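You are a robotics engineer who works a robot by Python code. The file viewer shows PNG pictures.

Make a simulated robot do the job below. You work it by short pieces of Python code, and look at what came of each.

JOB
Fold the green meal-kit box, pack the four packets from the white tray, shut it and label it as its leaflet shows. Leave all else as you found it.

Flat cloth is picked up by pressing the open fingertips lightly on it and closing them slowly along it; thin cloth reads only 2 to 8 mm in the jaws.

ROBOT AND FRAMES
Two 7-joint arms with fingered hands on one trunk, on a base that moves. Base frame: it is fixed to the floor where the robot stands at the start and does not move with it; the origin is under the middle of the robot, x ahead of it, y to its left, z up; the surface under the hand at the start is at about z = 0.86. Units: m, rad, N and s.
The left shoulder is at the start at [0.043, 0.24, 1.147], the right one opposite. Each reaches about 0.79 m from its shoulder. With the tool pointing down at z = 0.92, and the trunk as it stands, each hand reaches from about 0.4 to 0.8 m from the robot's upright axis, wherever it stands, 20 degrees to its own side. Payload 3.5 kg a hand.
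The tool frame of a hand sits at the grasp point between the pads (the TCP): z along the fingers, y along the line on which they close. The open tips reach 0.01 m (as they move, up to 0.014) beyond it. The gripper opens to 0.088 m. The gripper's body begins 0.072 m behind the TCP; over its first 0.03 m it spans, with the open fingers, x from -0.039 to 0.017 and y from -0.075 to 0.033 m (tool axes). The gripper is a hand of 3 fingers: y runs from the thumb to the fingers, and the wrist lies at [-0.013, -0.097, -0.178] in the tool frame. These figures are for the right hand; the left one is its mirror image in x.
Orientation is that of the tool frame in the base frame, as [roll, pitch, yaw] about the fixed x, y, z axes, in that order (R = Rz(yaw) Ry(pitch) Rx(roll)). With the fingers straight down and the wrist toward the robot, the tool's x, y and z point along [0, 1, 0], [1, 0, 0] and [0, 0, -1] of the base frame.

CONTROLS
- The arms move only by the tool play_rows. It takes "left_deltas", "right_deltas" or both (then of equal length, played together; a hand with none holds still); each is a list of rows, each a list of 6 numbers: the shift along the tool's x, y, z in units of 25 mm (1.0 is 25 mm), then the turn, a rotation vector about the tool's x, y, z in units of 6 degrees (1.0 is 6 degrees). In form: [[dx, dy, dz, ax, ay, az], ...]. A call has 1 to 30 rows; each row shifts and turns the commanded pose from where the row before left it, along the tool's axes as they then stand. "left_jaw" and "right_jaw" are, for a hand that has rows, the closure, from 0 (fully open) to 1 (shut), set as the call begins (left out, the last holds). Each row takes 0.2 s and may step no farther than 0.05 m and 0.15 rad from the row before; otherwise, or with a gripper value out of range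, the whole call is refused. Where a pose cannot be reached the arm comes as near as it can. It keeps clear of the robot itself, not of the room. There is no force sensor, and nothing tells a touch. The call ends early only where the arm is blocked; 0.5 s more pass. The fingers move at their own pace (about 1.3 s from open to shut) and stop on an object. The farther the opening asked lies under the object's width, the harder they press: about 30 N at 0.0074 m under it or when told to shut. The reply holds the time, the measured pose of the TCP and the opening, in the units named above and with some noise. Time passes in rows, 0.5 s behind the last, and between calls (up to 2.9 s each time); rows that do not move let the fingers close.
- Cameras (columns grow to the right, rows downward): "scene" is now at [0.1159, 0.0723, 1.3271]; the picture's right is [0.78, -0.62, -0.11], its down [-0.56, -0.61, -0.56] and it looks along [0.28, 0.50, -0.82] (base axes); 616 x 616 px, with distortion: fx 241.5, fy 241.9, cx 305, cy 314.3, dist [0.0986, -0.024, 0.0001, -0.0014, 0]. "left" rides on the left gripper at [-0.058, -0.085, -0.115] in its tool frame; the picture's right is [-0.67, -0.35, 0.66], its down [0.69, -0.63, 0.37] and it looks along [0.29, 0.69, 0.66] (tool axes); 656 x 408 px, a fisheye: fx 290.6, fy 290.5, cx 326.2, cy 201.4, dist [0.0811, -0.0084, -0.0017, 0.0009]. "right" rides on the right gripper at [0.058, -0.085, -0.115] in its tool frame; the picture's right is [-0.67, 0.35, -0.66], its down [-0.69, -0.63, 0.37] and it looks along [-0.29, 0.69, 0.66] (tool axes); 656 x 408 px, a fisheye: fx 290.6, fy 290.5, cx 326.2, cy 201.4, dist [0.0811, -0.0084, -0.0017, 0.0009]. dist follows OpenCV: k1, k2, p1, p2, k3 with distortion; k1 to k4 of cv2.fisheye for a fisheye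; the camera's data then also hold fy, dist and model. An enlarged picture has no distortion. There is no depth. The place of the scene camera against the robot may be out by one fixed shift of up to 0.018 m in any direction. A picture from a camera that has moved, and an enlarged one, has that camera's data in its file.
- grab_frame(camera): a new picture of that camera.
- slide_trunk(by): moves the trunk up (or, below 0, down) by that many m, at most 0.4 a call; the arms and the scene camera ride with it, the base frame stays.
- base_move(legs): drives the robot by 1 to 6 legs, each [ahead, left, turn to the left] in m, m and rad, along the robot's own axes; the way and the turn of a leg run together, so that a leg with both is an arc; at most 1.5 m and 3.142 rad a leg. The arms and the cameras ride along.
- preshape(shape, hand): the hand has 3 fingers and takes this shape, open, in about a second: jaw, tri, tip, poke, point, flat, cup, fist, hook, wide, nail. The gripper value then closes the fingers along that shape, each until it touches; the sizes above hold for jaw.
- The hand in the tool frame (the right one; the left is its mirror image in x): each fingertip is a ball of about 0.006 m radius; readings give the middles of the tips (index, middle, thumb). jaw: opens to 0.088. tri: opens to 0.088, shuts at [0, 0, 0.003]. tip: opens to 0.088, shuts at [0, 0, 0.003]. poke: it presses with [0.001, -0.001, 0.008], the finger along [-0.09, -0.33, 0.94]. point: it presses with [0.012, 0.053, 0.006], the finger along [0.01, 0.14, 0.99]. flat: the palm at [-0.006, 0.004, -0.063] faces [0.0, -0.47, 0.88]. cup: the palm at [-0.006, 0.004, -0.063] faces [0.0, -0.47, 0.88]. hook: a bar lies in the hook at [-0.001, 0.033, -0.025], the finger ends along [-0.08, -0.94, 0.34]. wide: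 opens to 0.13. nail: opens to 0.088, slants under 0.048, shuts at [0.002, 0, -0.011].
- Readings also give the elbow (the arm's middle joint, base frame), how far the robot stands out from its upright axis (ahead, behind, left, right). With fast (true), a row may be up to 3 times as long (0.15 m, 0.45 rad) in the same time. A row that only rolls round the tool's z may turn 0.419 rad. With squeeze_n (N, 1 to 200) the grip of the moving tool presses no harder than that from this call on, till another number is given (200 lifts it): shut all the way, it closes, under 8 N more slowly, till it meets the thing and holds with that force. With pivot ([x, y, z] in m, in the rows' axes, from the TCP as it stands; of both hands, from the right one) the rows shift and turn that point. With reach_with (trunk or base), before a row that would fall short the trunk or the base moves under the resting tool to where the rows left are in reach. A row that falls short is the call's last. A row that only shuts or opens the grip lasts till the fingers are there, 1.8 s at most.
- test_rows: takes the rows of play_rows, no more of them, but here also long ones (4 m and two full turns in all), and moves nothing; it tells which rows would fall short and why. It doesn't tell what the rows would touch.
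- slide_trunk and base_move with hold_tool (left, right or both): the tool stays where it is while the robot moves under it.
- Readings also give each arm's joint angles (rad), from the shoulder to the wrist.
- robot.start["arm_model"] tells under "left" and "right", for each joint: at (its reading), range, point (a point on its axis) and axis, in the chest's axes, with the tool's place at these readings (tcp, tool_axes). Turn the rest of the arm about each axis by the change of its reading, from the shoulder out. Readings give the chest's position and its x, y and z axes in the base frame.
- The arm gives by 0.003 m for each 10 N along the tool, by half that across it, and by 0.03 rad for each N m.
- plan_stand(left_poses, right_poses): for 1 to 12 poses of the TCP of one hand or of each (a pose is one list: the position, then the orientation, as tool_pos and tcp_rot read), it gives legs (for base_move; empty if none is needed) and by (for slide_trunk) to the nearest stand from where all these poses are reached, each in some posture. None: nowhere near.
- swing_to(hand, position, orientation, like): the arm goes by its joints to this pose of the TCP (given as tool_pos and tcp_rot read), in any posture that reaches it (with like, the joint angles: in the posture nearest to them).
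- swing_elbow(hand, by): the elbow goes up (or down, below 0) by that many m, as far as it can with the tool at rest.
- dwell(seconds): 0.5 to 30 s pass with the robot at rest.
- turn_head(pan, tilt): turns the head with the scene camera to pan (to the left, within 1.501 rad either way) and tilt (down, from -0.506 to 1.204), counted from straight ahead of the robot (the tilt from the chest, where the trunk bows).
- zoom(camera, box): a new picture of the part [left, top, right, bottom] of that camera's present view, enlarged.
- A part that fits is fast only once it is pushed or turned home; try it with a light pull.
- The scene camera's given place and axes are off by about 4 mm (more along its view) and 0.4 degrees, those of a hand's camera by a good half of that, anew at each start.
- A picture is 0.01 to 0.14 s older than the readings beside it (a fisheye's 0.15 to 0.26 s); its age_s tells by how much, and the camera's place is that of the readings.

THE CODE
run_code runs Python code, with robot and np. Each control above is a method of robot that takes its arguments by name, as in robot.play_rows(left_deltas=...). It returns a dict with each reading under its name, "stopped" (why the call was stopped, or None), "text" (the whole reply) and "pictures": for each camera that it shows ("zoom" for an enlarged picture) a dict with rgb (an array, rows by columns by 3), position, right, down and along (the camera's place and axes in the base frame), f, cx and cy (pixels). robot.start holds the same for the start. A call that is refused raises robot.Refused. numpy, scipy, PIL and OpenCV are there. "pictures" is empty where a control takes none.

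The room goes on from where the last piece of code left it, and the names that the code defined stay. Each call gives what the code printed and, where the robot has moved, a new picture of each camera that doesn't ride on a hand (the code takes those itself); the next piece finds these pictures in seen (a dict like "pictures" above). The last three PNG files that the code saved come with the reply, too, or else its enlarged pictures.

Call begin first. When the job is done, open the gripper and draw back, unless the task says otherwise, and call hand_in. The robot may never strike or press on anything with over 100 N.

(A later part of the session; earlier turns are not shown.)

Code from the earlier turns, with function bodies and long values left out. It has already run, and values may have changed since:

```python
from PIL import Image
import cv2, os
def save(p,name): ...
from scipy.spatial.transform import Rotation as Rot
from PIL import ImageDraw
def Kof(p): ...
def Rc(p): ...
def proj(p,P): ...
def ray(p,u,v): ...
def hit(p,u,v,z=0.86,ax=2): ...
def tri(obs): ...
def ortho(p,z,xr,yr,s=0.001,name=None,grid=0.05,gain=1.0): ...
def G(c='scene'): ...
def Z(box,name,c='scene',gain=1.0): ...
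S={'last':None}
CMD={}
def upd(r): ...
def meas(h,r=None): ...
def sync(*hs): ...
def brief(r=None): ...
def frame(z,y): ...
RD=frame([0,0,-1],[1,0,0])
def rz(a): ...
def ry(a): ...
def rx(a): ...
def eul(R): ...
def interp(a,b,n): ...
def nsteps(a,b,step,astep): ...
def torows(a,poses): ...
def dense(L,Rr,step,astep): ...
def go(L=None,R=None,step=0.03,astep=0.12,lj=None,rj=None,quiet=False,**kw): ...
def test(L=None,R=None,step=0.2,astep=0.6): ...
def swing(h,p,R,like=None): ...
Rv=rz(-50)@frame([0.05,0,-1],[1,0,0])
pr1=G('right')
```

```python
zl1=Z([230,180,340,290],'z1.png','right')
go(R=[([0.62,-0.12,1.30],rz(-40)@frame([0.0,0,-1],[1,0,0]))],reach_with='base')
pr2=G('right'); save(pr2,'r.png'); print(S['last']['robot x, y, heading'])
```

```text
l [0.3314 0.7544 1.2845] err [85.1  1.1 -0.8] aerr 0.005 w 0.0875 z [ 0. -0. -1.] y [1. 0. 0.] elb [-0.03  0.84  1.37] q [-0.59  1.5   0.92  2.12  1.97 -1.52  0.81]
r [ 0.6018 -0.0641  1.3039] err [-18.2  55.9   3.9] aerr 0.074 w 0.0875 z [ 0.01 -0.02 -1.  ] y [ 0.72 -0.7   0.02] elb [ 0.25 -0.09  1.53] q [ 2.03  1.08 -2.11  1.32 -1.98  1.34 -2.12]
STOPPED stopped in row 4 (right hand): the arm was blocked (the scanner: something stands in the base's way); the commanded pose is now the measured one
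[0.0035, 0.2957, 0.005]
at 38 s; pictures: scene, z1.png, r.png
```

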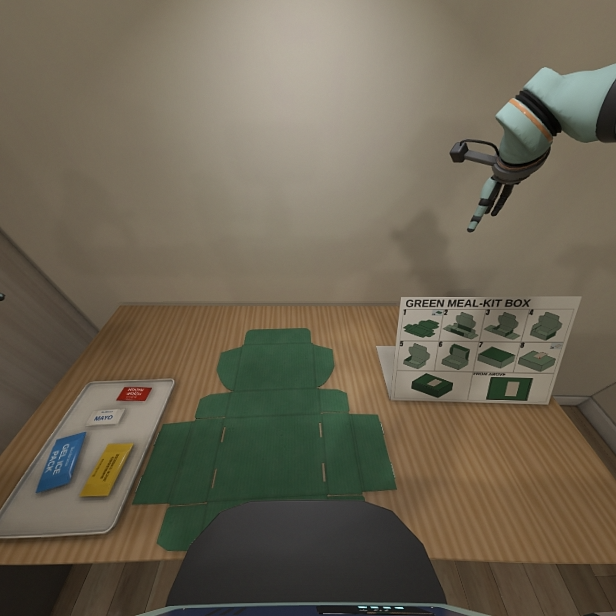

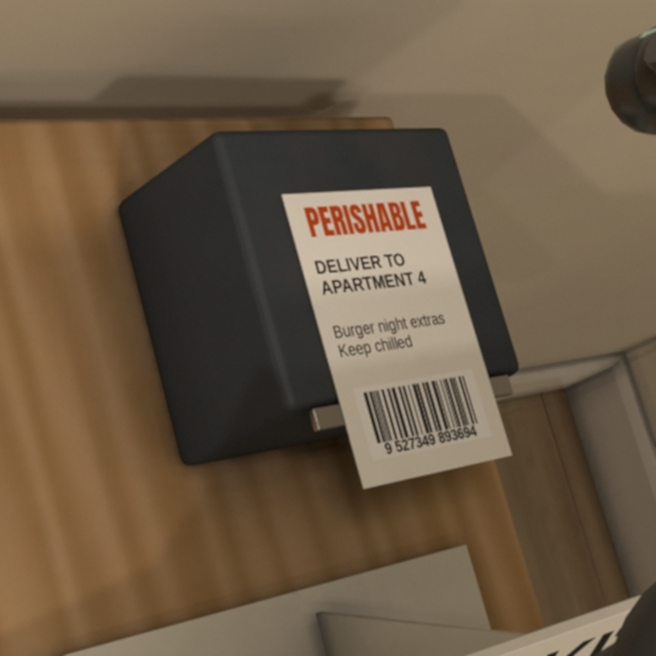

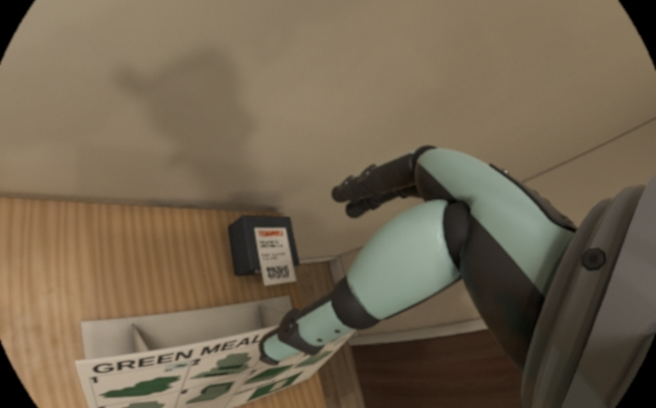

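```python
zl2=Z([210,195,320,305],'z1.png','right')
sc_near=G()
r=upd(robot.base_move(legs=[[-0.20,0.10,0]])); sync(); brief()
```

```text
l [0.1205 0.8559 1.2846] err [0. 0. 0.] aerr 0.000 w 0.0875 z [ 0. -0. -1.] y [1.   0.01 0.  ] elb [-0.24  0.94  1.37] q [-0.59  1.5   0.92  2.12  1.97 -1.52  0.81]
r [0.3941 0.0381 1.3049] err [0. 0. 0.] aerr 0.000 w 0.0875 z [ 0.02 -0.02 -1.  ] y [ 0.72 -0.7   0.02] elb [0.05 0.01 1.53] q [ 2.03  1.08 -2.11  1.32 -1.98  1.34 -2.12]
at 40 s; pictures: scene, z1.png
```

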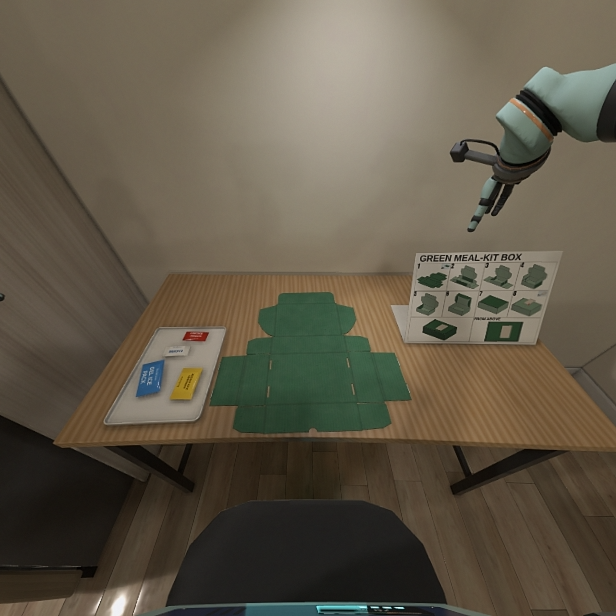

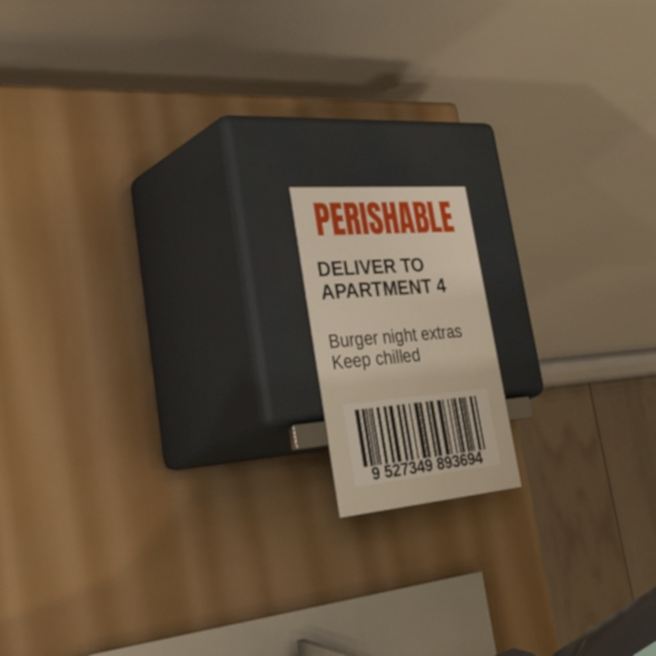

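```python
for a,b in [((281,194),(289,186)),((431,186),(466,186)),((512,455),(521,487)),((363,489),(339,517)),((392,118),(456,104)),((467,546),(483,572)),((186,464),(168,468)),((120,208),(132,184))]:
    X,e=tri([(zl1,*a),(zl2,*b)]); print(np.round(X,3),np.round(e,4))
sc3=G()
zb=Z([200,255,420,475],'z1.png',gain=1.4)
ortho(zb,0.862,(0.08,0.74),(0.06,0.74),0.0007,'o.png',gain=1.6)
```

```text
[ 0.729 -0.251  0.943] [0.0051 0.0051]
[ 0.728 -0.326  0.943] [0.0055 0.0055]
[ 0.617 -0.334  0.933] [0.0053 0.0053]
[ 0.617 -0.257  0.933] [0.005 0.005]
[ 0.786 -0.378  0.879] [0.0066 0.0066]
[ 0.592 -0.368  0.854] [0.0062 0.0062]
[ 0.65  -0.235  0.863] [0.0052 0.0052]
[ 0.753 -0.229  0.873] [0.0056 0.0056]
at 40 s; pictures: z1.png, o.png
```

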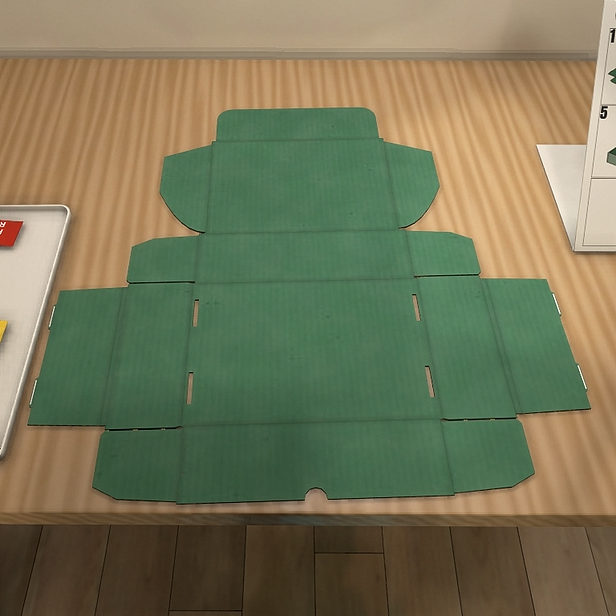

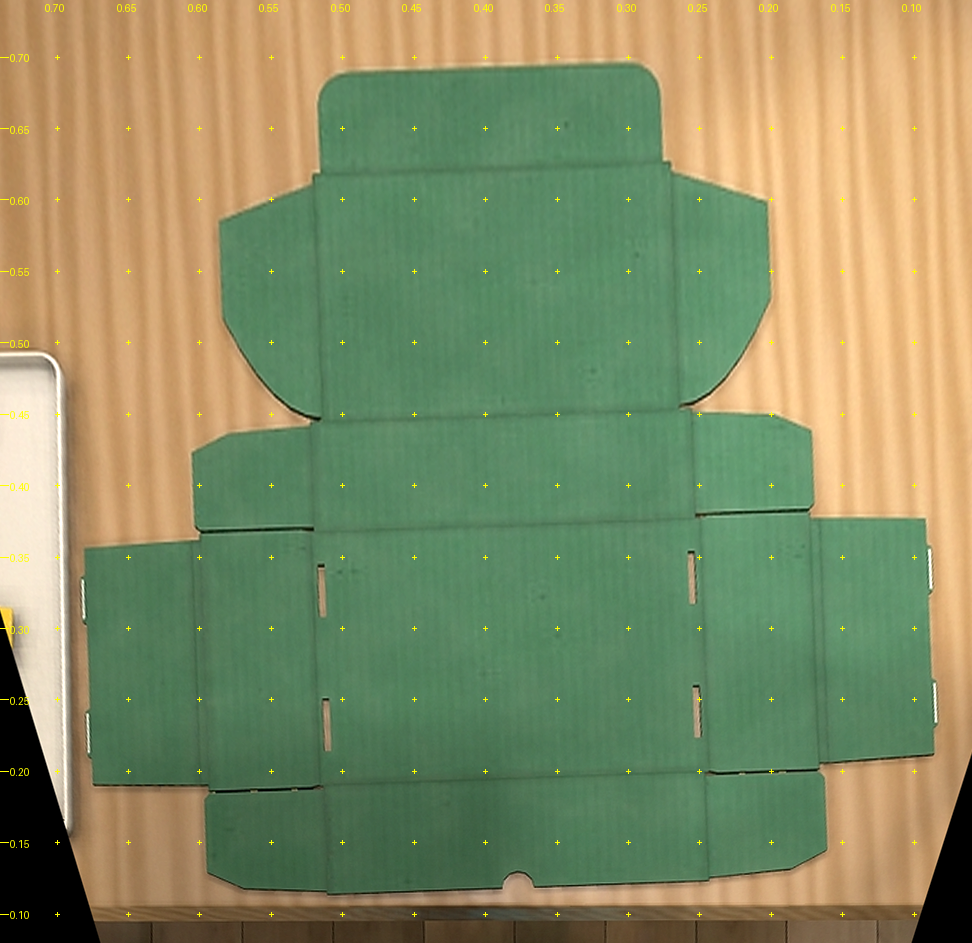

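```python
from scipy.optimize import least_squares
AM=robot.start['arm_model']
def fk_chest(h,q):
    m=AM[h]; R=np.eye(3); t=np.zeros(3); pts=[]
    for i in range(7):
        a=np.array(m['axis'][i]);a/=np.linalg.norm(a);p=np.array(m['point'][i])
        pts.append(R@p+t)
        Ri=cv2.Rodrigues(a*(q[i]-m['at'][i]))[0]; ti=p-Ri@p
        t=R@ti+t; R=R@Ri
    T=np.array(m['tool_axes']).T; u,s,vt=np.linalg.svd(T); T=u@vt
    return R@np.array(m['tcp'])+t,R@T,np.array(pts)
def chest(r=None):
    r=r or S['last']; C=np.array(r['chest axes']).T; u,s,vt=np.linalg.svd(C); return np.array(r['chest position']),u@vt
def fk(h,q,ch=None):
    c,C=ch or chest(); p,R,pts=fk_chest(h,q); return c+C@p,C@R,pts@C.T+c
def ik(h,p,R,q0,ch=None,w=0.002):
    rg=np.array(AM[h]['range']); q0=np.clip(np.array(q0,float),rg[:,0]+0.051,rg[:,1]-0.051); ch=ch or chest()
    def f(q):
        pp,RR,_=fk(h,q,ch); return np.r_[pp-p,0.2*cv2.Rodrigues(RR@R.T)[0].ravel(),w*(q-q0)]
    s=least_squares(f,q0,bounds=(rg[:,0]+0.05,rg[:,1]-0.05),max_nfev=60)
    return s.x,np.linalg.norm(f(s.x)[:6])
def iks(h,p,R,n=12,ch=None,show=True):
    rg=np.array(AM[h]['range']); rs=np.random.RandomState(0); out=[]
    for k in range(n):
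        q,e=ik(h,np.array(p),R,rg[:,0]+rs.rand(7)*(rg[:,1]-rg[:,0]),ch,w=0.0005)
        if e<0.002:
            mg=np.min(np.minimum(q-rg[:,0],rg[:,1]-q)); el=fk(h,q,ch)[2][3]; out.append((q,el,mg))
    out.sort(key=lambda o:o[1][2])
    if show:
        for q,el,mg in out: print(np.round(q,2),'elb',np.round(el,2),'mg %.2f'%mg)
    return out
for h in('left','right'):
    p,R,pts=fk(h,S['last'][h+'_joint angles']); print(p-meas(h)[0],np.abs(R-meas(h)[1]).max(),np.round(pts,3))
Z([205,345,305,445],'z1.png',gain=1.5)
Z([325,340,425,440],'z2.png',gain=1.5)
Z([250,275,360,385],'z3.png',gain=1.5)
```

```text
[-0.00174565 -0.00292076  0.00263703] 0.005684661573668554 [[-0.195  0.569  1.36 ]
 [-0.206  0.635  1.363]
 [-0.225  0.723  1.362]
 [-0.242  0.935  1.37 ]
 [-0.152  0.931  1.403]
 [ 0.02   0.865  1.464]
 [ 0.054  0.865  1.421]]
[-0.00144824 -0.00359392  0.00105018] 0.00208384968436313 [[-0.192  0.223  1.36 ]
 [-0.174  0.164  1.387]
 [-0.116  0.112  1.433]
 [ 0.042  0.008  1.531]
 [ 0.137  0.022  1.526]
 [ 0.311  0.095  1.482]
 [ 0.336  0.072  1.438]]
at 40 s; pictures: z1.png, z2.png, z3.png
```

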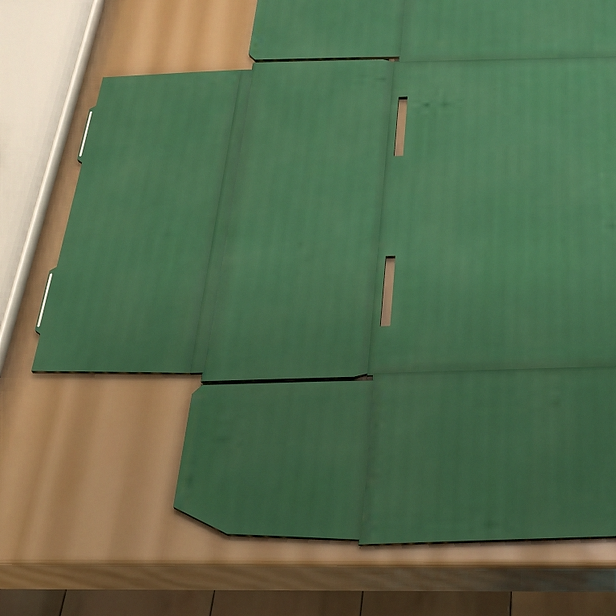

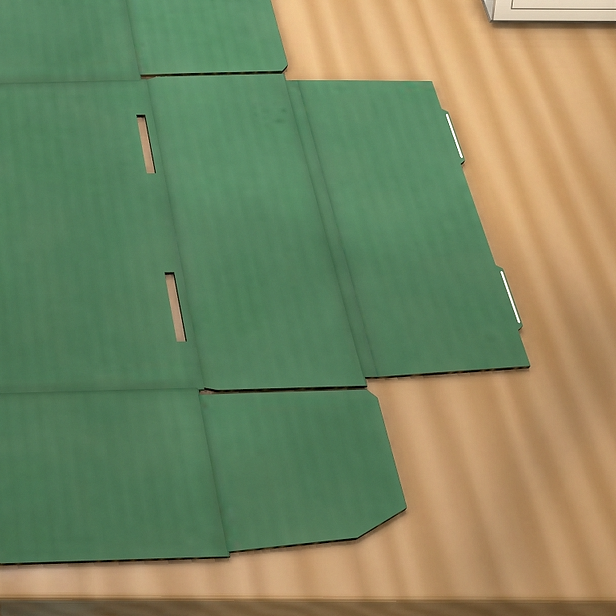

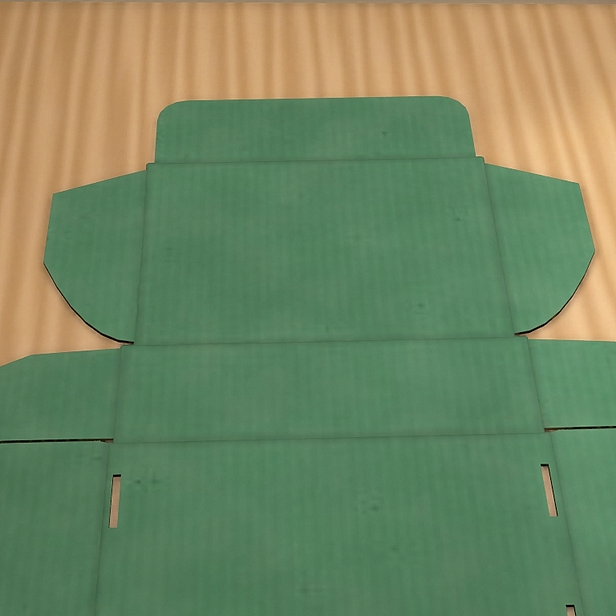

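```python
r=upd(robot.slide_trunk(by=-0.13)); sync(); brief(); print(r['chest position'],r['chest axes'],r['robot x, y, heading'],r['stands out'])
for h,p,R in [('right',[0.28,0.30,0.90],RD),('right',[0.28,0.25,0.92],rz(90)@RD),('left',[0.28,0.46,0.90],RD),('left',[0.28,0.52,0.92],rz(-90)@RD)]:
    print(h,p); iks(h,p,R,n=16)
```

```text
l [0.1229 0.8536 1.1551] err [0. 0. 0.] aerr 0.000 w 0.0875 z [ 0. -0. -1.] y [1.   0.01 0.  ] elb [-0.23  0.93  1.23] q [-0.61  1.44  1.05  2.16  2.01 -1.58  0.82]
r [0.3974 0.0349 1.1742] err [0. 0. 0.] aerr 0.000 w 0.0875 z [ 0.01 -0.02 -1.  ] y [ 0.72 -0.69  0.02] elb [ 0.05 -0.01  1.39] q [ 2.08  1.18 -2.03  1.44 -2.1   1.44 -2.12]
[-0.2095, 0.3959, 1.2274] [[0.9979, 0.0068, -0.0643], [-0.0068, 1.0, -0.0007], [0.0643, 0.0011, 0.9979]] [-0.1963, 0.3965, 0.004] [0.643, 0.256, 0.6, 0.486]
right [0.28, 0.3, 0.9]
[ 0.38 -0.02 -0.28  1.85  2.37  1.88  2.91] elb [-0.05  0.18  0.95] mg 0.09
[ 0.39  0.02 -0.31  1.85  2.39  1.89  2.95] elb [-0.04  0.17  0.95] mg 0.05
[ 0.4   0.03 -0.33  1.85  0.47 -1.89  1.03] elb [-0.04  0.16  0.95] mg 0.43
[ 0.32 -0.34 -0.05  1.85  0.14 -1.74  0.58] elb [-0.08  0.26  0.96] mg 0.06
[ 0.32 -0.35 -0.04  1.85  0.14 -1.74  0.57] elb [-0.08  0.27  0.96] mg 0.05
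[ 0.47  0.21 -0.47  1.86  0.62 -1.91  1.25] elb [-0.02  0.12  0.96] mg 0.61
[ 0.54  0.35 -0.59  1.86  2.65  1.89 -2.95] elb [0.   0.09 0.98] mg 0.05
[ 0.55  0.35 -0.59  1.86  2.65  1.89 -2.95] elb [0.   0.09 0.98] mg 0.05
[ 1.58  0.74 -1.92  1.88 -2.81  1.22 -1.55] elb [0.14 0.06 1.25] mg 0.05
[ 1.58  0.74 -1.92  1.88 -2.81  1.22 -1.55] elb [0.14 0.06 1.25] mg 0.05
[ 1.58  0.74 -1.92  1.88 -2.81  1.22 -1.54] elb [0.14 0.06 1.25] mg 0.05
[ 1.58  0.74 -1.92  1.88 -2.81  1.22 -1.54] elb [0.14 0.06 1.25] mg 0.05
[ 1.58  0.74 -1.92  1.88 -2.81  1.22 -1.54] elb [0.14 0.06 1.25] mg 0.05
[ 1.84  0.59 -2.25  1.87  0.95 -0.98  2.49] elb [0.14 0.12 1.31] mg 0.32
right [0.28, 0.25, 0.92]
[0.64 0.06 0.19 1.5  2.81 2.56 0.84] elb [0.03 0.15 0.99] mg 0.05
[ 0.77  0.7  -0.6   1.51  1.96 -1.61 -0.48] elb [0.05 0.   1.07] mg 0.91
[ 0.8   0.75 -0.67  1.51  1.98 -1.53 -0.5 ] elb [ 0.05 -0.    1.08] mg 0.88
[ 1.78 -0.35  2.3   1.51 -0.42 -2.04 -1.8 ] elb [0.1  0.33 1.21] mg 0.05
[ 1.78 -0.35  2.3   1.51 -0.42 -2.04 -1.8 ] elb [0.1  0.33 1.21] mg 0.05
[ 1.51  0.96 -1.85  1.52 -0.85  0.74  1.64] elb [ 0.11 -0.    1.25] mg 0.71
[ 1.82  0.79 -2.38  1.51 -2.81 -0.64 -1.74] elb [0.13 0.06 1.31] mg 0.05
[ 1.82  0.79 -2.38  1.51 -2.81 -0.64 -1.74] elb [0.13 0.06 1.31] mg 0.05
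[ 1.82  0.79 -2.38  1.51 -2.81 -0.64 -1.74] elb [0.13 0.06 1.31] mg 0.05
[ 1.82  0.79 -2.38  1.51 -2.81 -0.64 -1.74] elb [0.13 0.06 1.31] mg 0.05
[ 1.82  0.79 -2.39  1.51 -2.79 -0.64 -1.75] elb [0.13 0.06 1.31] mg 0.07
[ 1.88  0.72 -2.52  1.51 -2.55 -0.67 -1.91] elb [0.13 0.08 1.32] mg 0.05
left [0.28, 0.46, 0.9]
[ 0.4  -0.11 -0.31  1.79  2.3   1.85  2.93] elb [-0.05  0.58  0.95] mg 0.08
[ 0.41 -0.09 -0.33  1.79  2.32  1.86  2.95] elb [-0.05  0.59  0.95] mg 0.05
[ 0.42 -0.06 -0.35  1.79  0.39 -1.87  1.03] elb [-0.04  0.6   0.95] mg 0.35
[ 0.35 -0.35 -0.13  1.79  0.11 -1.74  0.67] elb [-0.07  0.52  0.96] mg 0.06
[ 0.34 -0.35 -0.13  1.79  0.11 -1.73  0.66] elb [-0.08  0.52  0.96] mg 0.05
[ 0.53  0.17 -0.54  1.8   0.61 -1.91  1.32] elb [-0.01  0.66  0.97] mg 0.58
[ 0.58  0.26 -0.62  1.8   2.59  1.91 -2.95] elb [0.01 0.68 0.98] mg 0.05
[ 0.58  0.26 -0.63  1.8   2.6   1.91 -2.95] elb [0.01 0.68 0.98] mg 0.05
[ 1.54  0.65 -1.83  1.82 -2.81  1.29 -1.62] elb [0.14 0.71 1.23] mg 0.05
[ 1.54  0.65 -1.83  1.82 -2.81  1.29 -1.62] elb [0.14 0.71 1.23] mg 0.05
[ 1.54  0.65 -1.83  1.82 -2.81  1.29 -1.62] elb [0.14 0.71 1.23] mg 0.05
[ 1.54  0.65 -1.83  1.82 -2.81  1.29 -1.62] elb [0.14 0.71 1.23] mg 0.05
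[ 1.54  0.65 -1.84  1.82 -2.81  1.29 -1.61] elb [0.14 0.71 1.23] mg 0.05
[ 1.9   0.45 -2.29  1.81  1.   -0.93  2.54] elb [0.14 0.63 1.32] mg 0.28
left [0.28, 0.52, 0.92]
[0.66 0.02 0.17 1.48 2.81 2.52 0.88] elb [0.03 0.62 0.99] mg 0.05
[ 0.73 -0.18  0.43  1.48  2.24  2.81  0.42] elb [0.03 0.57 1.  ] mg 0.05
[ 0.73 -0.18  0.43  1.48  2.24  2.81  0.42] elb [0.03 0.57 1.  ] mg 0.05
[ 0.73 -0.18  0.44  1.48  1.6  -2.81 -0.22] elb [0.03 0.57 1.  ] mg 0.05
[ 0.8   0.65 -0.62  1.49  1.92 -1.6  -0.45] elb [0.05 0.77 1.07] mg 0.94
[ 0.8   0.65 -0.63  1.49  1.93 -1.59 -0.46] elb [0.05 0.77 1.07] mg 0.93
[ 1.84 -0.35  2.41  1.49 -0.53 -1.93 -1.85] elb [0.1  0.45 1.23] mg 0.05
[ 1.53  0.9  -1.86  1.5  -0.84  0.72  1.67] elb [0.11 0.78 1.25] mg 0.71
[ 1.82  0.74 -2.36  1.49 -2.81 -0.62 -1.72] elb [0.13 0.72 1.31] mg 0.05
[ 1.82  0.74 -2.36  1.49 -2.81 -0.62 -1.72] elb [0.13 0.72 1.31] mg 0.05
[ 1.82  0.74 -2.36  1.49 -2.81 -0.62 -1.72] elb [0.13 0.72 1.31] mg 0.05
[ 1.82  0.74 -2.36  1.49 -2.81 -0.62 -1.72] elb [0.13 0.72 1.31] mg 0.05
[ 1.83  0.73 -2.39  1.49 -2.76 -0.63 -1.75] elb [0.13 0.71 1.31] mg 0.10
[ 1.89  0.65 -2.52  1.49 -2.5  -0.67 -1.92] elb [0.13 0.69 1.32] mg 0.05
at 42 s; pictures: scene
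```

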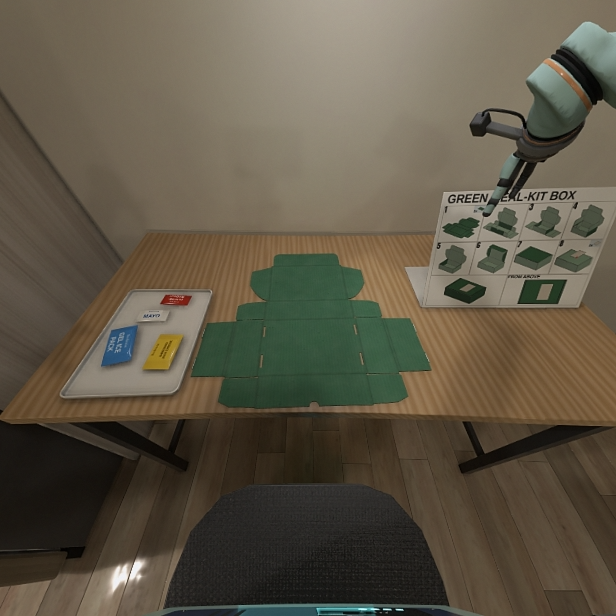

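```python
go(R=[([0.22,0.15,1.20],RD)])
QN=np.array([0.6,0.45,-0.55,1.8,1.0,-1.9,0.9])
for h,p,R in [('right',[0.18,0.22,1.10],rz(45)@RD),('left',[0.18,0.60,1.10],rz(-45)@RD)]:
    q,e=ik(h,np.array(p),R,QN); print(np.round(q,2),e)
    try:
        swing(h,p,R,like=q); brief()
    except robot.Refused as ex: print('refused',ex)
```

```text
l [0.1242 0.8524 1.1546] err [ 1.3 -1.2 -0.5] aerr 0.002 w 0.0875 z [-0. -0. -1.] y [ 1.    0.01 -0.  ] elb [-0.23  0.93  1.23] q [-0.61  1.44  1.04  2.16  2.   -1.57  0.82]
r [0.2217 0.1505 1.201 ] err [1.7 0.5 1. ] aerr 0.007 w 0.0875 z [ 0.  0. -1.] y [ 1.   -0.01  0.  ] elb [-0.06 -0.09  1.4 ] q [ 2.3   1.6  -1.9   2.26 -2.02  1.35 -2.38]
[ 0.7   0.99 -0.23  2.34  1.91 -1.91  0.97] 2.8643685310704432e-05
l [0.1244 0.8524 1.1547] err [ 1.5 -1.2 -0.4] aerr 0.002 w 0.0875 z [-0. -0. -1.] y [ 1.    0.01 -0.  ] elb [-0.23  0.93  1.23] q [-0.61  1.44  1.05  2.16  2.01 -1.58  0.82]
r [0.1806 0.221  1.0999] err [ 0.6  1.  -0.1] aerr 0.004 w 0.088 z [-0. -0. -1.] y [ 0.7   0.71 -0.  ] elb [ 0.01 -0.08  1.13] q [ 0.71  1.04 -0.24  2.35  1.9  -1.85  0.95]
[ 0.62  1.   -0.13  2.31  1.95 -1.91  0.86] 2.98018342777089e-05
l [0.1802 0.5997 1.1007] err [ 0.2 -0.3  0.7] aerr 0.005 w 0.0875 z [-0.  0. -1.] y [ 0.71 -0.71 -0.  ] elb [-0.02  0.88  1.13] q [ 0.63  1.08 -0.18  2.32  1.94 -1.81  0.84]
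r [0.18   0.2198 1.0996] err [ 0.  -0.2 -0.4] aerr 0.004 w 0.088 z [ 0. -0. -1.] y [0.7  0.71 0.  ] elb [ 0.01 -0.08  1.13] q [ 0.7   1.03 -0.24  2.35  1.9  -1.86  0.95]
at 51 s; pictures: scene
```

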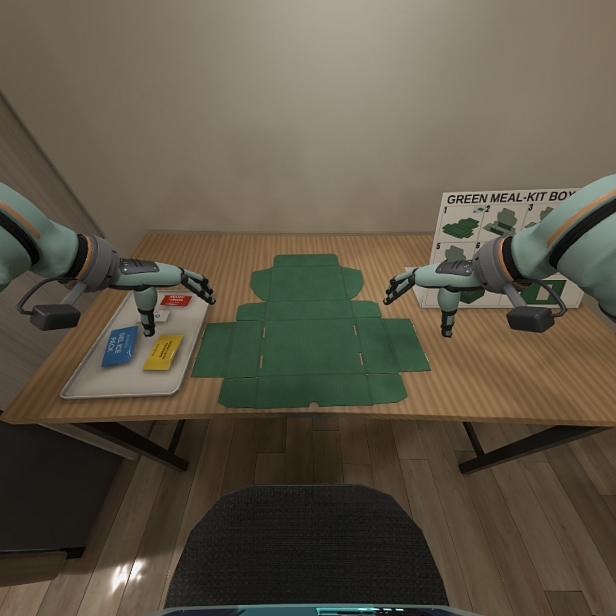

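```python
Rs=frame([0,1,0],[0.7,0,0.7])
test(R=[([0.2,0.38,1.15],Rs)])
go(R=[([0.2,0.38,1.15],Rs)])
def zoomP(P,half,name=None,c='scene',gain=1.0):
    p=G(c); u,v=proj(p,P)[0]; H,W=p['rgb'].shape[:2]
    u=min(max(u,half),W-half); v=min(max(v,half),H-half)
    z=robot.zoom(camera=c,box=[int(u-half),int(v-half),int(u+half),int(v+half)])['pictures']['zoom']
    if name: Image.fromarray(np.clip(z['rgb']*gain,0,255).astype(np.uint8)).save(name)
    return z
def jaw(l=None,r=None,n=1,**kw):
    a=dict(kw)
    if l is not None: a.update(left_deltas=[[0]*6]*n,left_jaw=l)
    if r is not None: a.update(right_deltas=[[0]*6]*n,right_jaw=r)
    return upd(robot.play_rows(**a))
def toolview(z,h,name=None,gain=1.6):
    # side view resampled in the tool's y-z plane
    p,R=meas(h); ys=np.arange(-0.09,0.11,0.0005); zs=np.arange(-0.14,0.03,0.0005)
    Zz,Y=np.meshgrid(zs,ys,indexing='ij'); P=p+np.outer(Y.ravel(),R[:,1])+np.outer(Zz.ravel(),R[:,2])
    uv=proj(z,P).astype(np.float32); im=cv2.remap(z['rgb'],uv[:,0].reshape(Y.shape),uv[:,1].reshape(Y.shape),cv2.INTER_CUBIC)
    I=Image.fromarray(np.clip(im*gain,0,255).astype(np.uint8)); D=ImageDraw.Draw(I)
    for y in np.arange(-0.08,0.11,0.02):
        for zz in np.arange(-0.12,0.03,0.02):
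            u=(y+0.09)/0.0005;v=(zz+0.14)/0.0005; D.point([(u,v),(u+1,v),(u,v+1),(u+1,v+1)],fill=(255,255,0))
    for t in S['last'][h+'_fingertips']:
        u=(t[1]+0.09)/0.0005;v=(t[2]+0.14)/0.0005; D.ellipse([u-2,v-2,u+2,v+2],outline=(255,0,0))
    return np.array(I)
ims=[]
for sh,js in [('jaw',[0,0.6,1]),('nail',[0,0.5,0.8])]:
    upd(robot.preshape(shape=sh,hand='right'))
    for j in js:
        r=jaw(r=j); print(sh,j,r['right_width'],r['right_fingertips'])
        z=zoomP(meas('right')[0]-0.04*Rs[:,2],70); ims.append(toolview(z,'right'))
Image.fromarray(np.vstack([np.hstack(ims[:3]),np.hstack(ims[3:])])).save('h.png')
```

```text
every row is in reach
right fingertips at the last pose, as now bent (base frame): [[0.231, 0.382, 1.188], [0.242, 0.383, 1.179], [0.165, 0.381, 1.115]]
l [0.1807 0.6016 1.0993] err [ 0.7  1.6 -0.7] aerr 0.005 w 0.0875 z [-0.  0. -1.] y [ 0.71 -0.71 -0.  ] elb [-0.02  0.88  1.13] q [ 0.64  1.09 -0.18  2.32  1.94 -1.81  0.84]
r [0.2011 0.3811 1.1509] err [1.1 1.1 0.9] aerr 0.002 w 0.088 z [-0.  1. -0.] y [0.71 0.   0.71] elb [-0.1   0.14  0.93] q [ 0.19  0.08 -0.15  2.09  1.88 -0.83  0.  ]
jaw 0 0.088 [[0.0049, 0.0493, 0.0023], [-0.0085, 0.0505, 0.0025], [0.0009, -0.0501, 0.0011]]
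jaw 0.6 0.0351 [[0.0048, 0.0233, 0.003], [-0.0087, 0.0223, 0.0027], [0.0001, -0.0229, 0.0025]]
jaw 1 0.0 [[0.0062, 0.0025, 0.0029], [-0.0086, 0.0008, 0.003], [0.0005, -0.0033, 0.0017]]
nail 0 0.0757 [[0.0018, 0.0492, 0.0016], [-0.007, -0.0037, -0.0401], [0.0002, -0.0497, 0.0012]]
nail 0.5 0.0427 [[-0.0004, 0.0271, -0.0101], [-0.007, -0.0027, -0.0398], [-0.0006, -0.0277, -0.0099]]
nail 0.8 0.0164 [[0.0024, 0.0132, -0.0104], [-0.0066, -0.003, -0.0402], [0.002, -0.0149, -0.0123]]
at 65 s; pictures: scene, h.png
```

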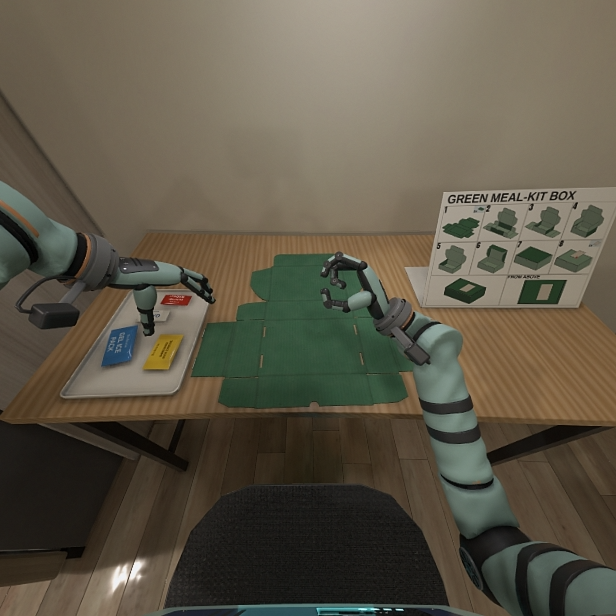

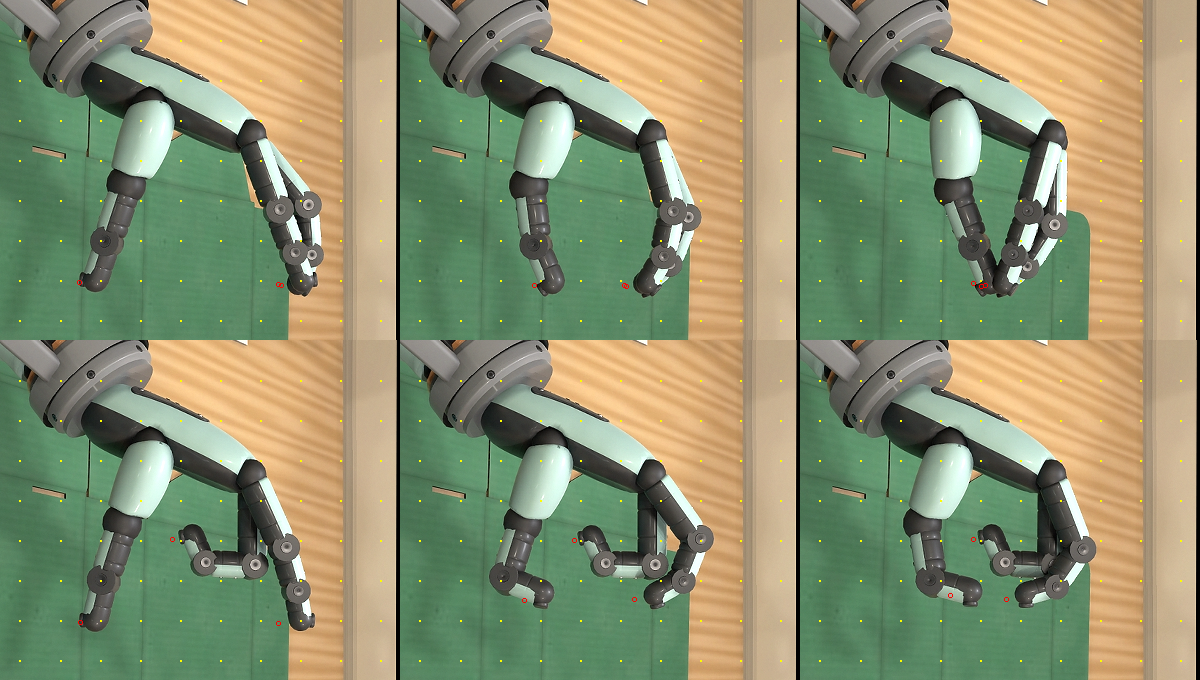

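```python
zoomP(meas('right')[0]-0.01*Rs[:,2]+0.01*Rs[:,1],25,'z1.png',gain=2.2)
ims=[]
for sh,js in [('poke',[0]),('point',[0]),('flat',[0]),('tip',[0,0.9]),('hook',[0])]:
    upd(robot.preshape(shape=sh,hand='right'))
    for j in js:
        r=jaw(r=j); print(sh,j,r['right_width'],r['right_fingertips'])
        z=zoomP(meas('right')[0]-0.04*Rs[:,2],70); ims.append(toolview(z,'right'))
Image.fromarray(np.vstack([np.hstack(ims[:3]),np.hstack(ims[3:])])).save('h.png')
```

```text
poke 0 0.0001 [[0.0019, 0.0003, 0.0027], [-0.007, -0.0037, -0.039], [0.0054, -0.0016, -0.0337]]
point 0 0.0001 [[0.0113, 0.0495, 0.0019], [-0.0078, -0.006, -0.0484], [0.0154, 0.0261, -0.0216]]
flat 0 0.0805 [[0.0105, 0.0807, -0.0209], [-0.0093, 0.0893, -0.016], [0.0336, 0.0474, -0.0386]]
tip 0 0.088 [[-0.0005, 0.05, 0.002], [-0.0079, -0.0027, -0.0386], [0.0005, -0.0496, 0.0007]]
tip 0.9 0.008 [[0.0033, 0.0037, 0.0006], [-0.007, -0.0036, -0.042], [0.0014, -0.0043, -0.0005]]
hook 0 0.0403 [[0.0065, 0.0277, -0.014], [-0.0094, 0.0311, -0.0083], [0.0414, 0.0411, -0.0349]]
at 76 s; pictures: scene, z1.png, h.png
```

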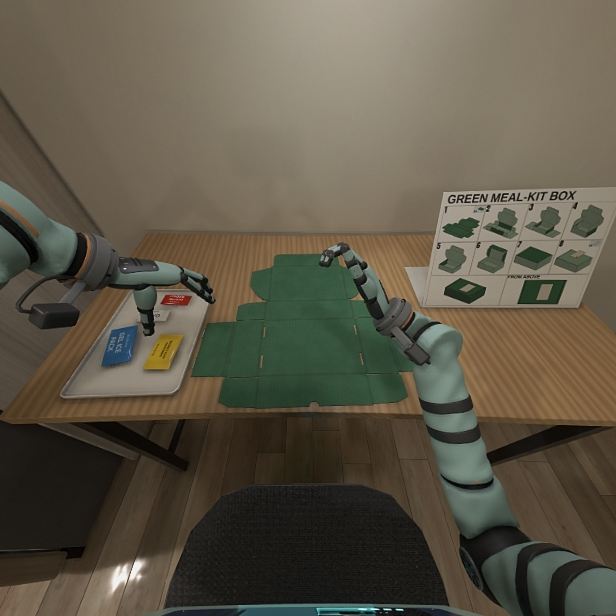

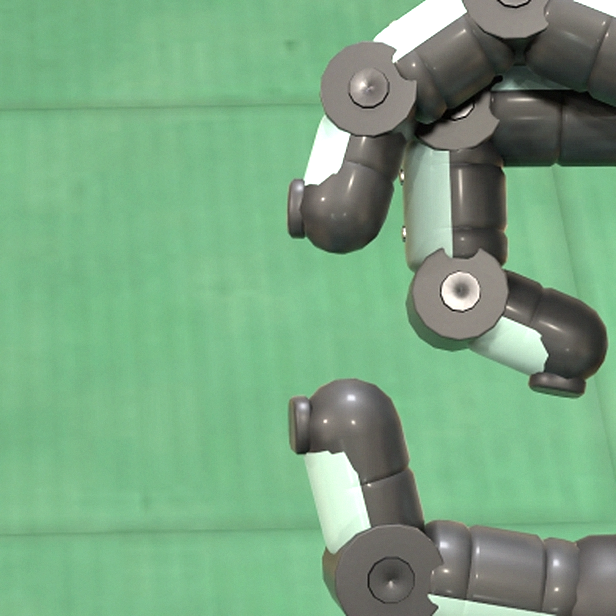

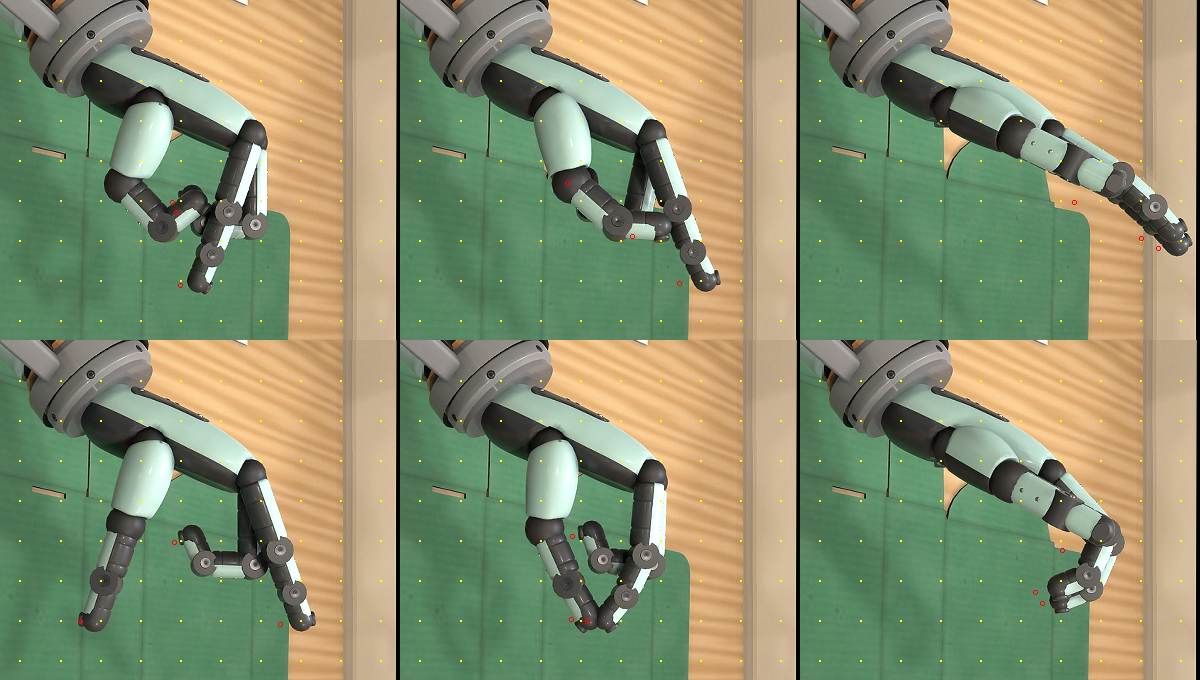

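```python
upd(robot.preshape(shape='poke',hand='right')); upd(robot.preshape(shape='poke',hand='left'))
def tipw(h,i=0,r=None):
    r=r or S['last']; p,R=meas(h,r); return p+R@np.array(r[h+'_fingertips'][i])
RR45=rz(60)@RD; RL45=rz(-60)@RD
go(R=[([0.2,0.25,1.05],RR45)],quiet=True)
cal=[]
for pl,pr in [([0.16,0.55,0.90],[0.16,0.22,0.90]),([0.30,0.48,0.89],[0.30,0.30,0.89]),([0.44,0.55,0.91],[0.44,0.25,0.91]),([0.32,0.62,1.02],[0.32,0.18,1.02]),([0.2,0.48,1.1],[0.2,0.32,1.1])]:
    go(L=[(pl,RL45)],R=[(pr,RR45)],quiet=True)
    T={'left':[],'right':[]}
    for k in range(3):
        upd(robot.dwell(seconds=0.5))
        for h in T: T[h].append(tipw(h))
    brief()
    for h in T:
        P=np.mean(T[h],0); z=zoomP(P,25); cal.append((P,z))
def calmont(fix=lambda z:z):
    ims=[]
    for P,z in cal:
        u,v=proj(z,P)[0]; u0,v0=int(u)-120,int(v)-120
        I=Image.fromarray(np.clip(z['rgb']*2.0,0,255).astype(np.uint8)); D=ImageDraw.Draw(I)
        zz=fix(z); u,v=proj(zz,P)[0]; rad=0.006*z['f']/((P-zz['position'])@zz['along'])
        D.ellipse([u-rad,v-rad,u+rad,v+rad],outline=(255,0,0)); ims.append(np.array(I.crop((u0,v0,u0+240,v0+240))))
    Image.fromarray(np.vstack([np.hstack(ims[0::2]),np.hstack(ims[1::2])])).save('h.png')
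calmont()
```

```text
l [0.1594 0.5485 0.9007] err [-0.6 -1.5  0.7] aerr 0.006 w 0.0 z [-0. -0. -1.] y [ 0.5  -0.86  0.  ] elb [-0.09  0.81  0.99] q [ 0.23  0.65 -0.36  2.17  1.41 -1.61  0.19]
r [0.16   0.2172 0.9   ] err [ 0.  -2.8  0. ] aerr 0.002 w 0.0001 z [ 0. -0. -1.] y [ 0.5   0.87 -0.  ] elb [-0.08 -0.07  1.05] q [ 0.26  0.92 -0.47  2.18  1.43 -1.32  0.16]
l [0.3009 0.4783 0.8897] err [ 0.9 -1.7 -0.3] aerr 0.003 w 0.0 z [-0. -0. -1.] y [ 0.5  -0.87  0.  ] elb [0.02 0.72 1.  ] q [ 0.64  0.39 -0.45  1.57  1.33 -1.53  0.02]
r [0.2998 0.2997 0.89  ] err [-0.2 -0.3  0. ] aerr 0.002 w 0.0001 z [ 0. -0. -1.] y [ 0.5   0.87 -0.  ] elb [0.04 0.03 1.04] q [ 0.69  0.58 -0.62  1.6   1.41 -1.35  0.06]
l [0.4423 0.5512 0.9107] err [2.3 1.2 0.7] aerr 0.003 w 0.0 z [-0.  0. -1.] y [ 0.5  -0.87 -0.  ] elb [0.12 0.68 1.1 ] q [ 1.08  0.35 -0.31  0.66  1.5  -1.41 -0.56]
r [0.4422 0.2491 0.908 ] err [ 2.2 -0.9 -2. ] aerr 0.002 w 0.0001 z [ 0. -0. -1.] y [ 0.5   0.87 -0.  ] elb [0.12 0.11 1.11] q [ 1.09  0.41 -0.5   0.69  1.64 -1.33 -0.54]
l [0.319  0.6192 1.0212] err [-1.  -0.8  1.2] aerr 0.003 w 0.0 z [-0.  0. -1.] y [ 0.5  -0.87 -0.  ] elb [0.04 0.81 1.08] q [ 0.75  0.74 -0.24  1.62  1.84 -1.82  0.08]
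r [0.3182 0.178  1.0216] err [-1.8 -2.   1.6] aerr 0.002 w 0.0001 z [ 0. -0. -1.] y [ 0.5   0.87 -0.  ] elb [ 0.04 -0.04  1.12] q [ 0.8   0.92 -0.43  1.66  1.89 -1.59  0.04]
l [0.1996 0.4809 1.0981] err [-0.4  0.9 -1.9] aerr 0.003 w 0.0 z [-0. -0. -1.] y [ 0.5  -0.87  0.  ] elb [0.07 0.8  1.12] q [ 0.94  0.77 -0.48  2.17  1.86 -1.87  0.82]
r [0.2    0.3154 1.1012] err [ 0.  -4.6  1.2] aerr 0.002 w 0.0001 z [ 0. -0. -1.] y [ 0.5   0.87 -0.  ] elb [ 0.08 -0.02  1.16] q [ 1.04  0.91 -0.62  2.19  1.84 -1.66  0.79]
at 101 s; pictures: scene, h.png
```

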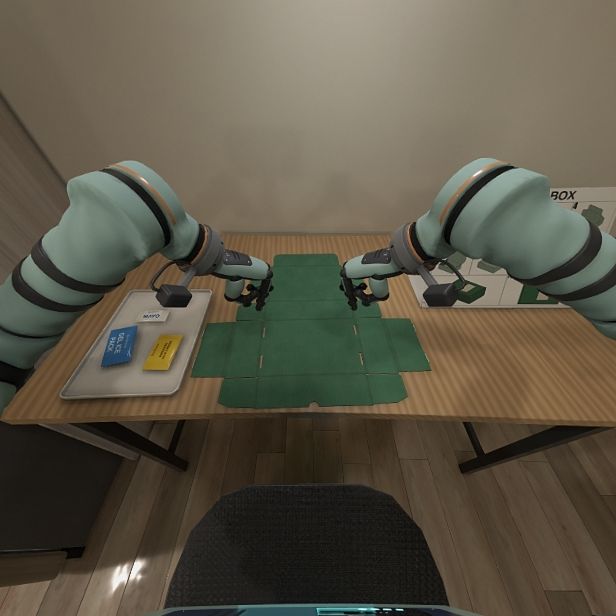

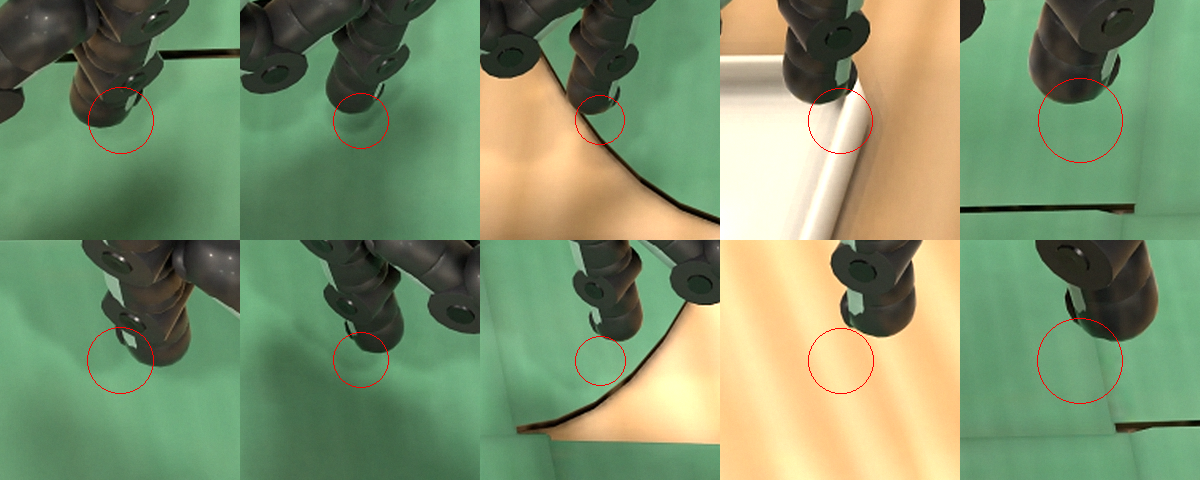

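```python
obsL=[(99,98),(111,89),(111,91),(93,74),(107,66)]; obsR=[(160,96),(139,88),(139,78),(165,68),(160,63)]
OB=[]
for i,(P,z) in enumerate(cal):
    u,v=proj(z,P)[0]; o=(obsL if i%2==0 else obsR)[i//2]; OB.append((int(u)-120+o[0],int(v)-120+o[1]))
def mkfix(x):
    def fix(z):
        z=dict(z); hd=S['last']['robot x, y, heading'][2]; Rb=rz(np.degrees(hd)); dR=Rot.from_rotvec(Rb@x[3:6]).as_matrix()
        z['position']=z['position']+Rb@x[:3]
        for k in('right','down','along'): z[k]=dR@z[k]
        return z
    return fix
def res(x):
    f=mkfix(x); o=[]
    for i,((P,z),ob) in enumerate(zip(cal,OB)):
        R=RL45 if i%2==0 else RR45
        zz=f(z); d=(P-zz['position'])@zz['along']; o+=list((proj(zz,P+R[:,1]*x[6])[0]-ob)*d/z['f']*1000)
    return np.r_[o,x[:3]/0.015,x[3:6]/0.007,x[6]/0.003]
s=least_squares(res,np.zeros(7)); print(np.round(s.x,4),np.round(res(s.x),1))
FIX=mkfix(s.x); calmont(FIX)
```

```text
[ 0.0017  0.0019 -0.0153  0.0007 -0.0005 -0.0026 -0.0013] [ 0.8  0.3  0.1 -0.2  0.7  0.3  0.6  0.  -0.8 -1.6  0.3  1.  -0.2  0.2
 -0.7  0.3 -0.4 -0.3 -0.4 -0.2  0.1  0.1 -1.   0.1 -0.1 -0.4 -0.4]
at 101 s; pictures: h.png
```

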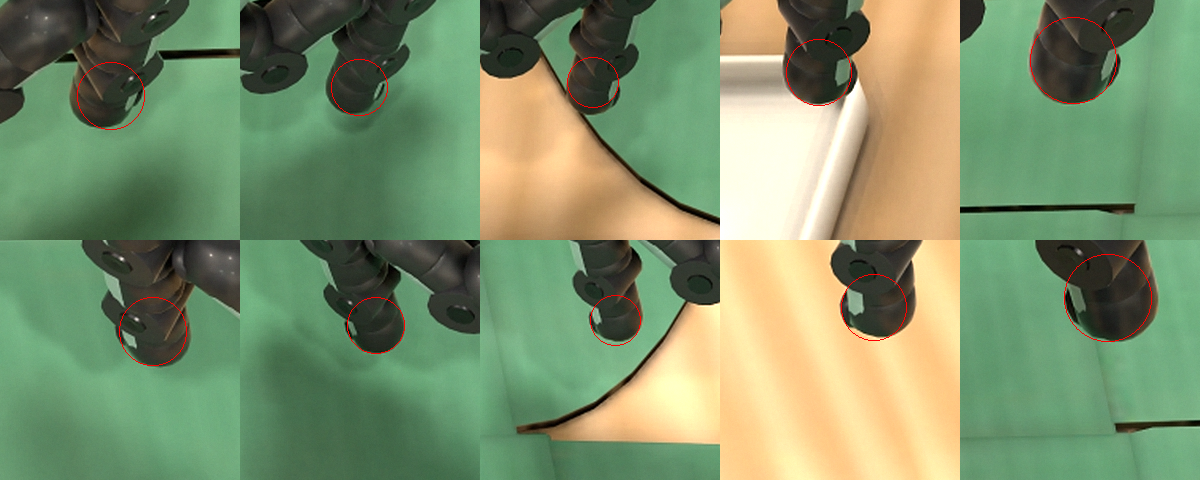

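```python
_G=G; _Z=Z; _zoomP=zoomP
def G(c='scene'):
    p=robot.grab_frame(camera=c)['pictures'][c]; return FIX(p) if c=='scene' else p
def Z(box,name=None,c='scene',gain=1.5):
    p=robot.zoom(camera=c,box=[int(b) for b in box])['pictures']['zoom']
    if name: Image.fromarray(np.clip(p['rgb']*gain,0,255).astype(np.uint8)).save(name)
    return FIX(p) if c=='scene' else p
def zoomP(P,half,name=None,c='scene',gain=1.5):
    p=G(c); u,v=proj(p,P)[0]; H,W=p['rgb'].shape[:2]
    u=min(max(u,half),W-half); v=min(max(v,half),H-half)
    return Z([u-half,v-half,u+half,v+half],name,c,gain)
go(L=[([0.2,0.6,1.0],RL45)],R=[([0.28,0.33,0.885],RR45)])
for z in np.arange(0.880,0.850,-0.002):
    go(R=[([0.28,0.33,z],RR45)],quiet=True)
    r=S['last']; t=r['right_fingertips'][0]; print('%.4f'%z,np.round(meas('right')[0],4),t,'tipz %.4f'%tipw('right')[2])
    if tipw('right')[2]-(z-0.0027)>0.0035: break
go(R=[([0.28,0.33,0.90],RR45)])
```

```text
l [0.2011 0.5988 1.0009] err [ 1.1 -1.2  0.9] aerr 0.003 w 0.0 z [-0. -0. -1.] y [ 0.5  -0.87  0.  ] elb [-0.04  0.85  1.05] q [ 0.44  0.84 -0.2   2.14  1.8  -1.76  0.3 ]
r [0.2798 0.327  0.8843] err [-0.2 -3.  -0.7] aerr 0.002 w 0.0001 z [ 0. -0. -1.] y [ 0.5   0.87 -0.  ] elb [0.04 0.03 1.04] q [ 0.7   0.58 -0.72  1.67  1.34 -1.3   0.16]
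0.8800 [0.2794 0.3293 0.8787] [0.0028, -0.0001, 0.0031] tipz 0.8756
0.8780 [0.2792 0.3291 0.878 ] [0.0028, -0.0001, 0.0031] tipz 0.8749
0.8760 [0.2793 0.3296 0.8756] [0.0028, -0.0001, 0.0031] tipz 0.8725
0.8740 [0.2793 0.33   0.8731] [0.0028, -0.0001, 0.0031] tipz 0.8700
0.8720 [0.2791 0.33   0.8717] [0.0028, -0.0001, 0.0031] tipz 0.8686
0.8700 [0.2794 0.3305 0.8714] [0.0019, 0.0005, 0.002] tipz 0.8694
0.8680 [0.2801 0.3318 0.8714] [0.0019, 0.0005, 0.002] tipz 0.8694
l [0.1994 0.5988 1.0012] err [-0.6 -1.2  1.2] aerr 0.003 w 0.0 z [-0. -0. -1.] y [ 0.5  -0.87  0.  ] elb [-0.04  0.85  1.05] q [ 0.44  0.84 -0.2   2.14  1.8  -1.76  0.3 ]
r [0.2776 0.3307 0.9003] err [-2.4  0.7  0.3] aerr 0.003 w 0.0001 z [-0. -0. -1.] y [ 0.5   0.87 -0.  ] elb [0.04 0.03 1.04] q [ 0.72  0.58 -0.7   1.7   1.36 -1.35  0.21]
at 109 s; pictures: scene
```

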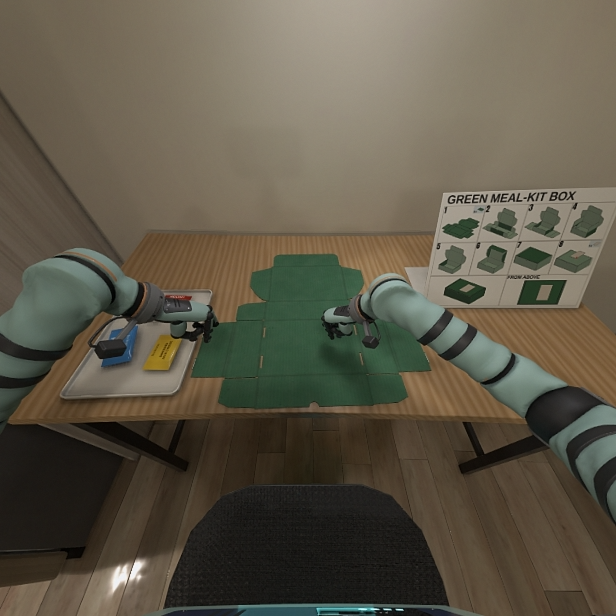

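```python
go(L=[([0.16,0.68,1.08],RL45)],R=[([0.16,0.12,1.08],RR45)],quiet=True)
za=Z([185,290,320,425]); zb=Z([305,290,440,425]); zc=Z([235,235,385,345])
ortho(za,0.863,(0.10,0.40),(0.36,0.72),0.0004,'o1.png',grid=0.02,gain=1.7)
ortho(zb,0.863,(0.10,0.40),(0.07,0.43),0.0004,'o2.png',grid=0.02,gain=1.7)
ortho(zc,0.863,(0.35,0.71),(0.16,0.62),0.0005,'o3.png',grid=0.02,gain=1.7)
```

```text
at 113 s; pictures: scene, o1.png, o2.png, o3.png
```

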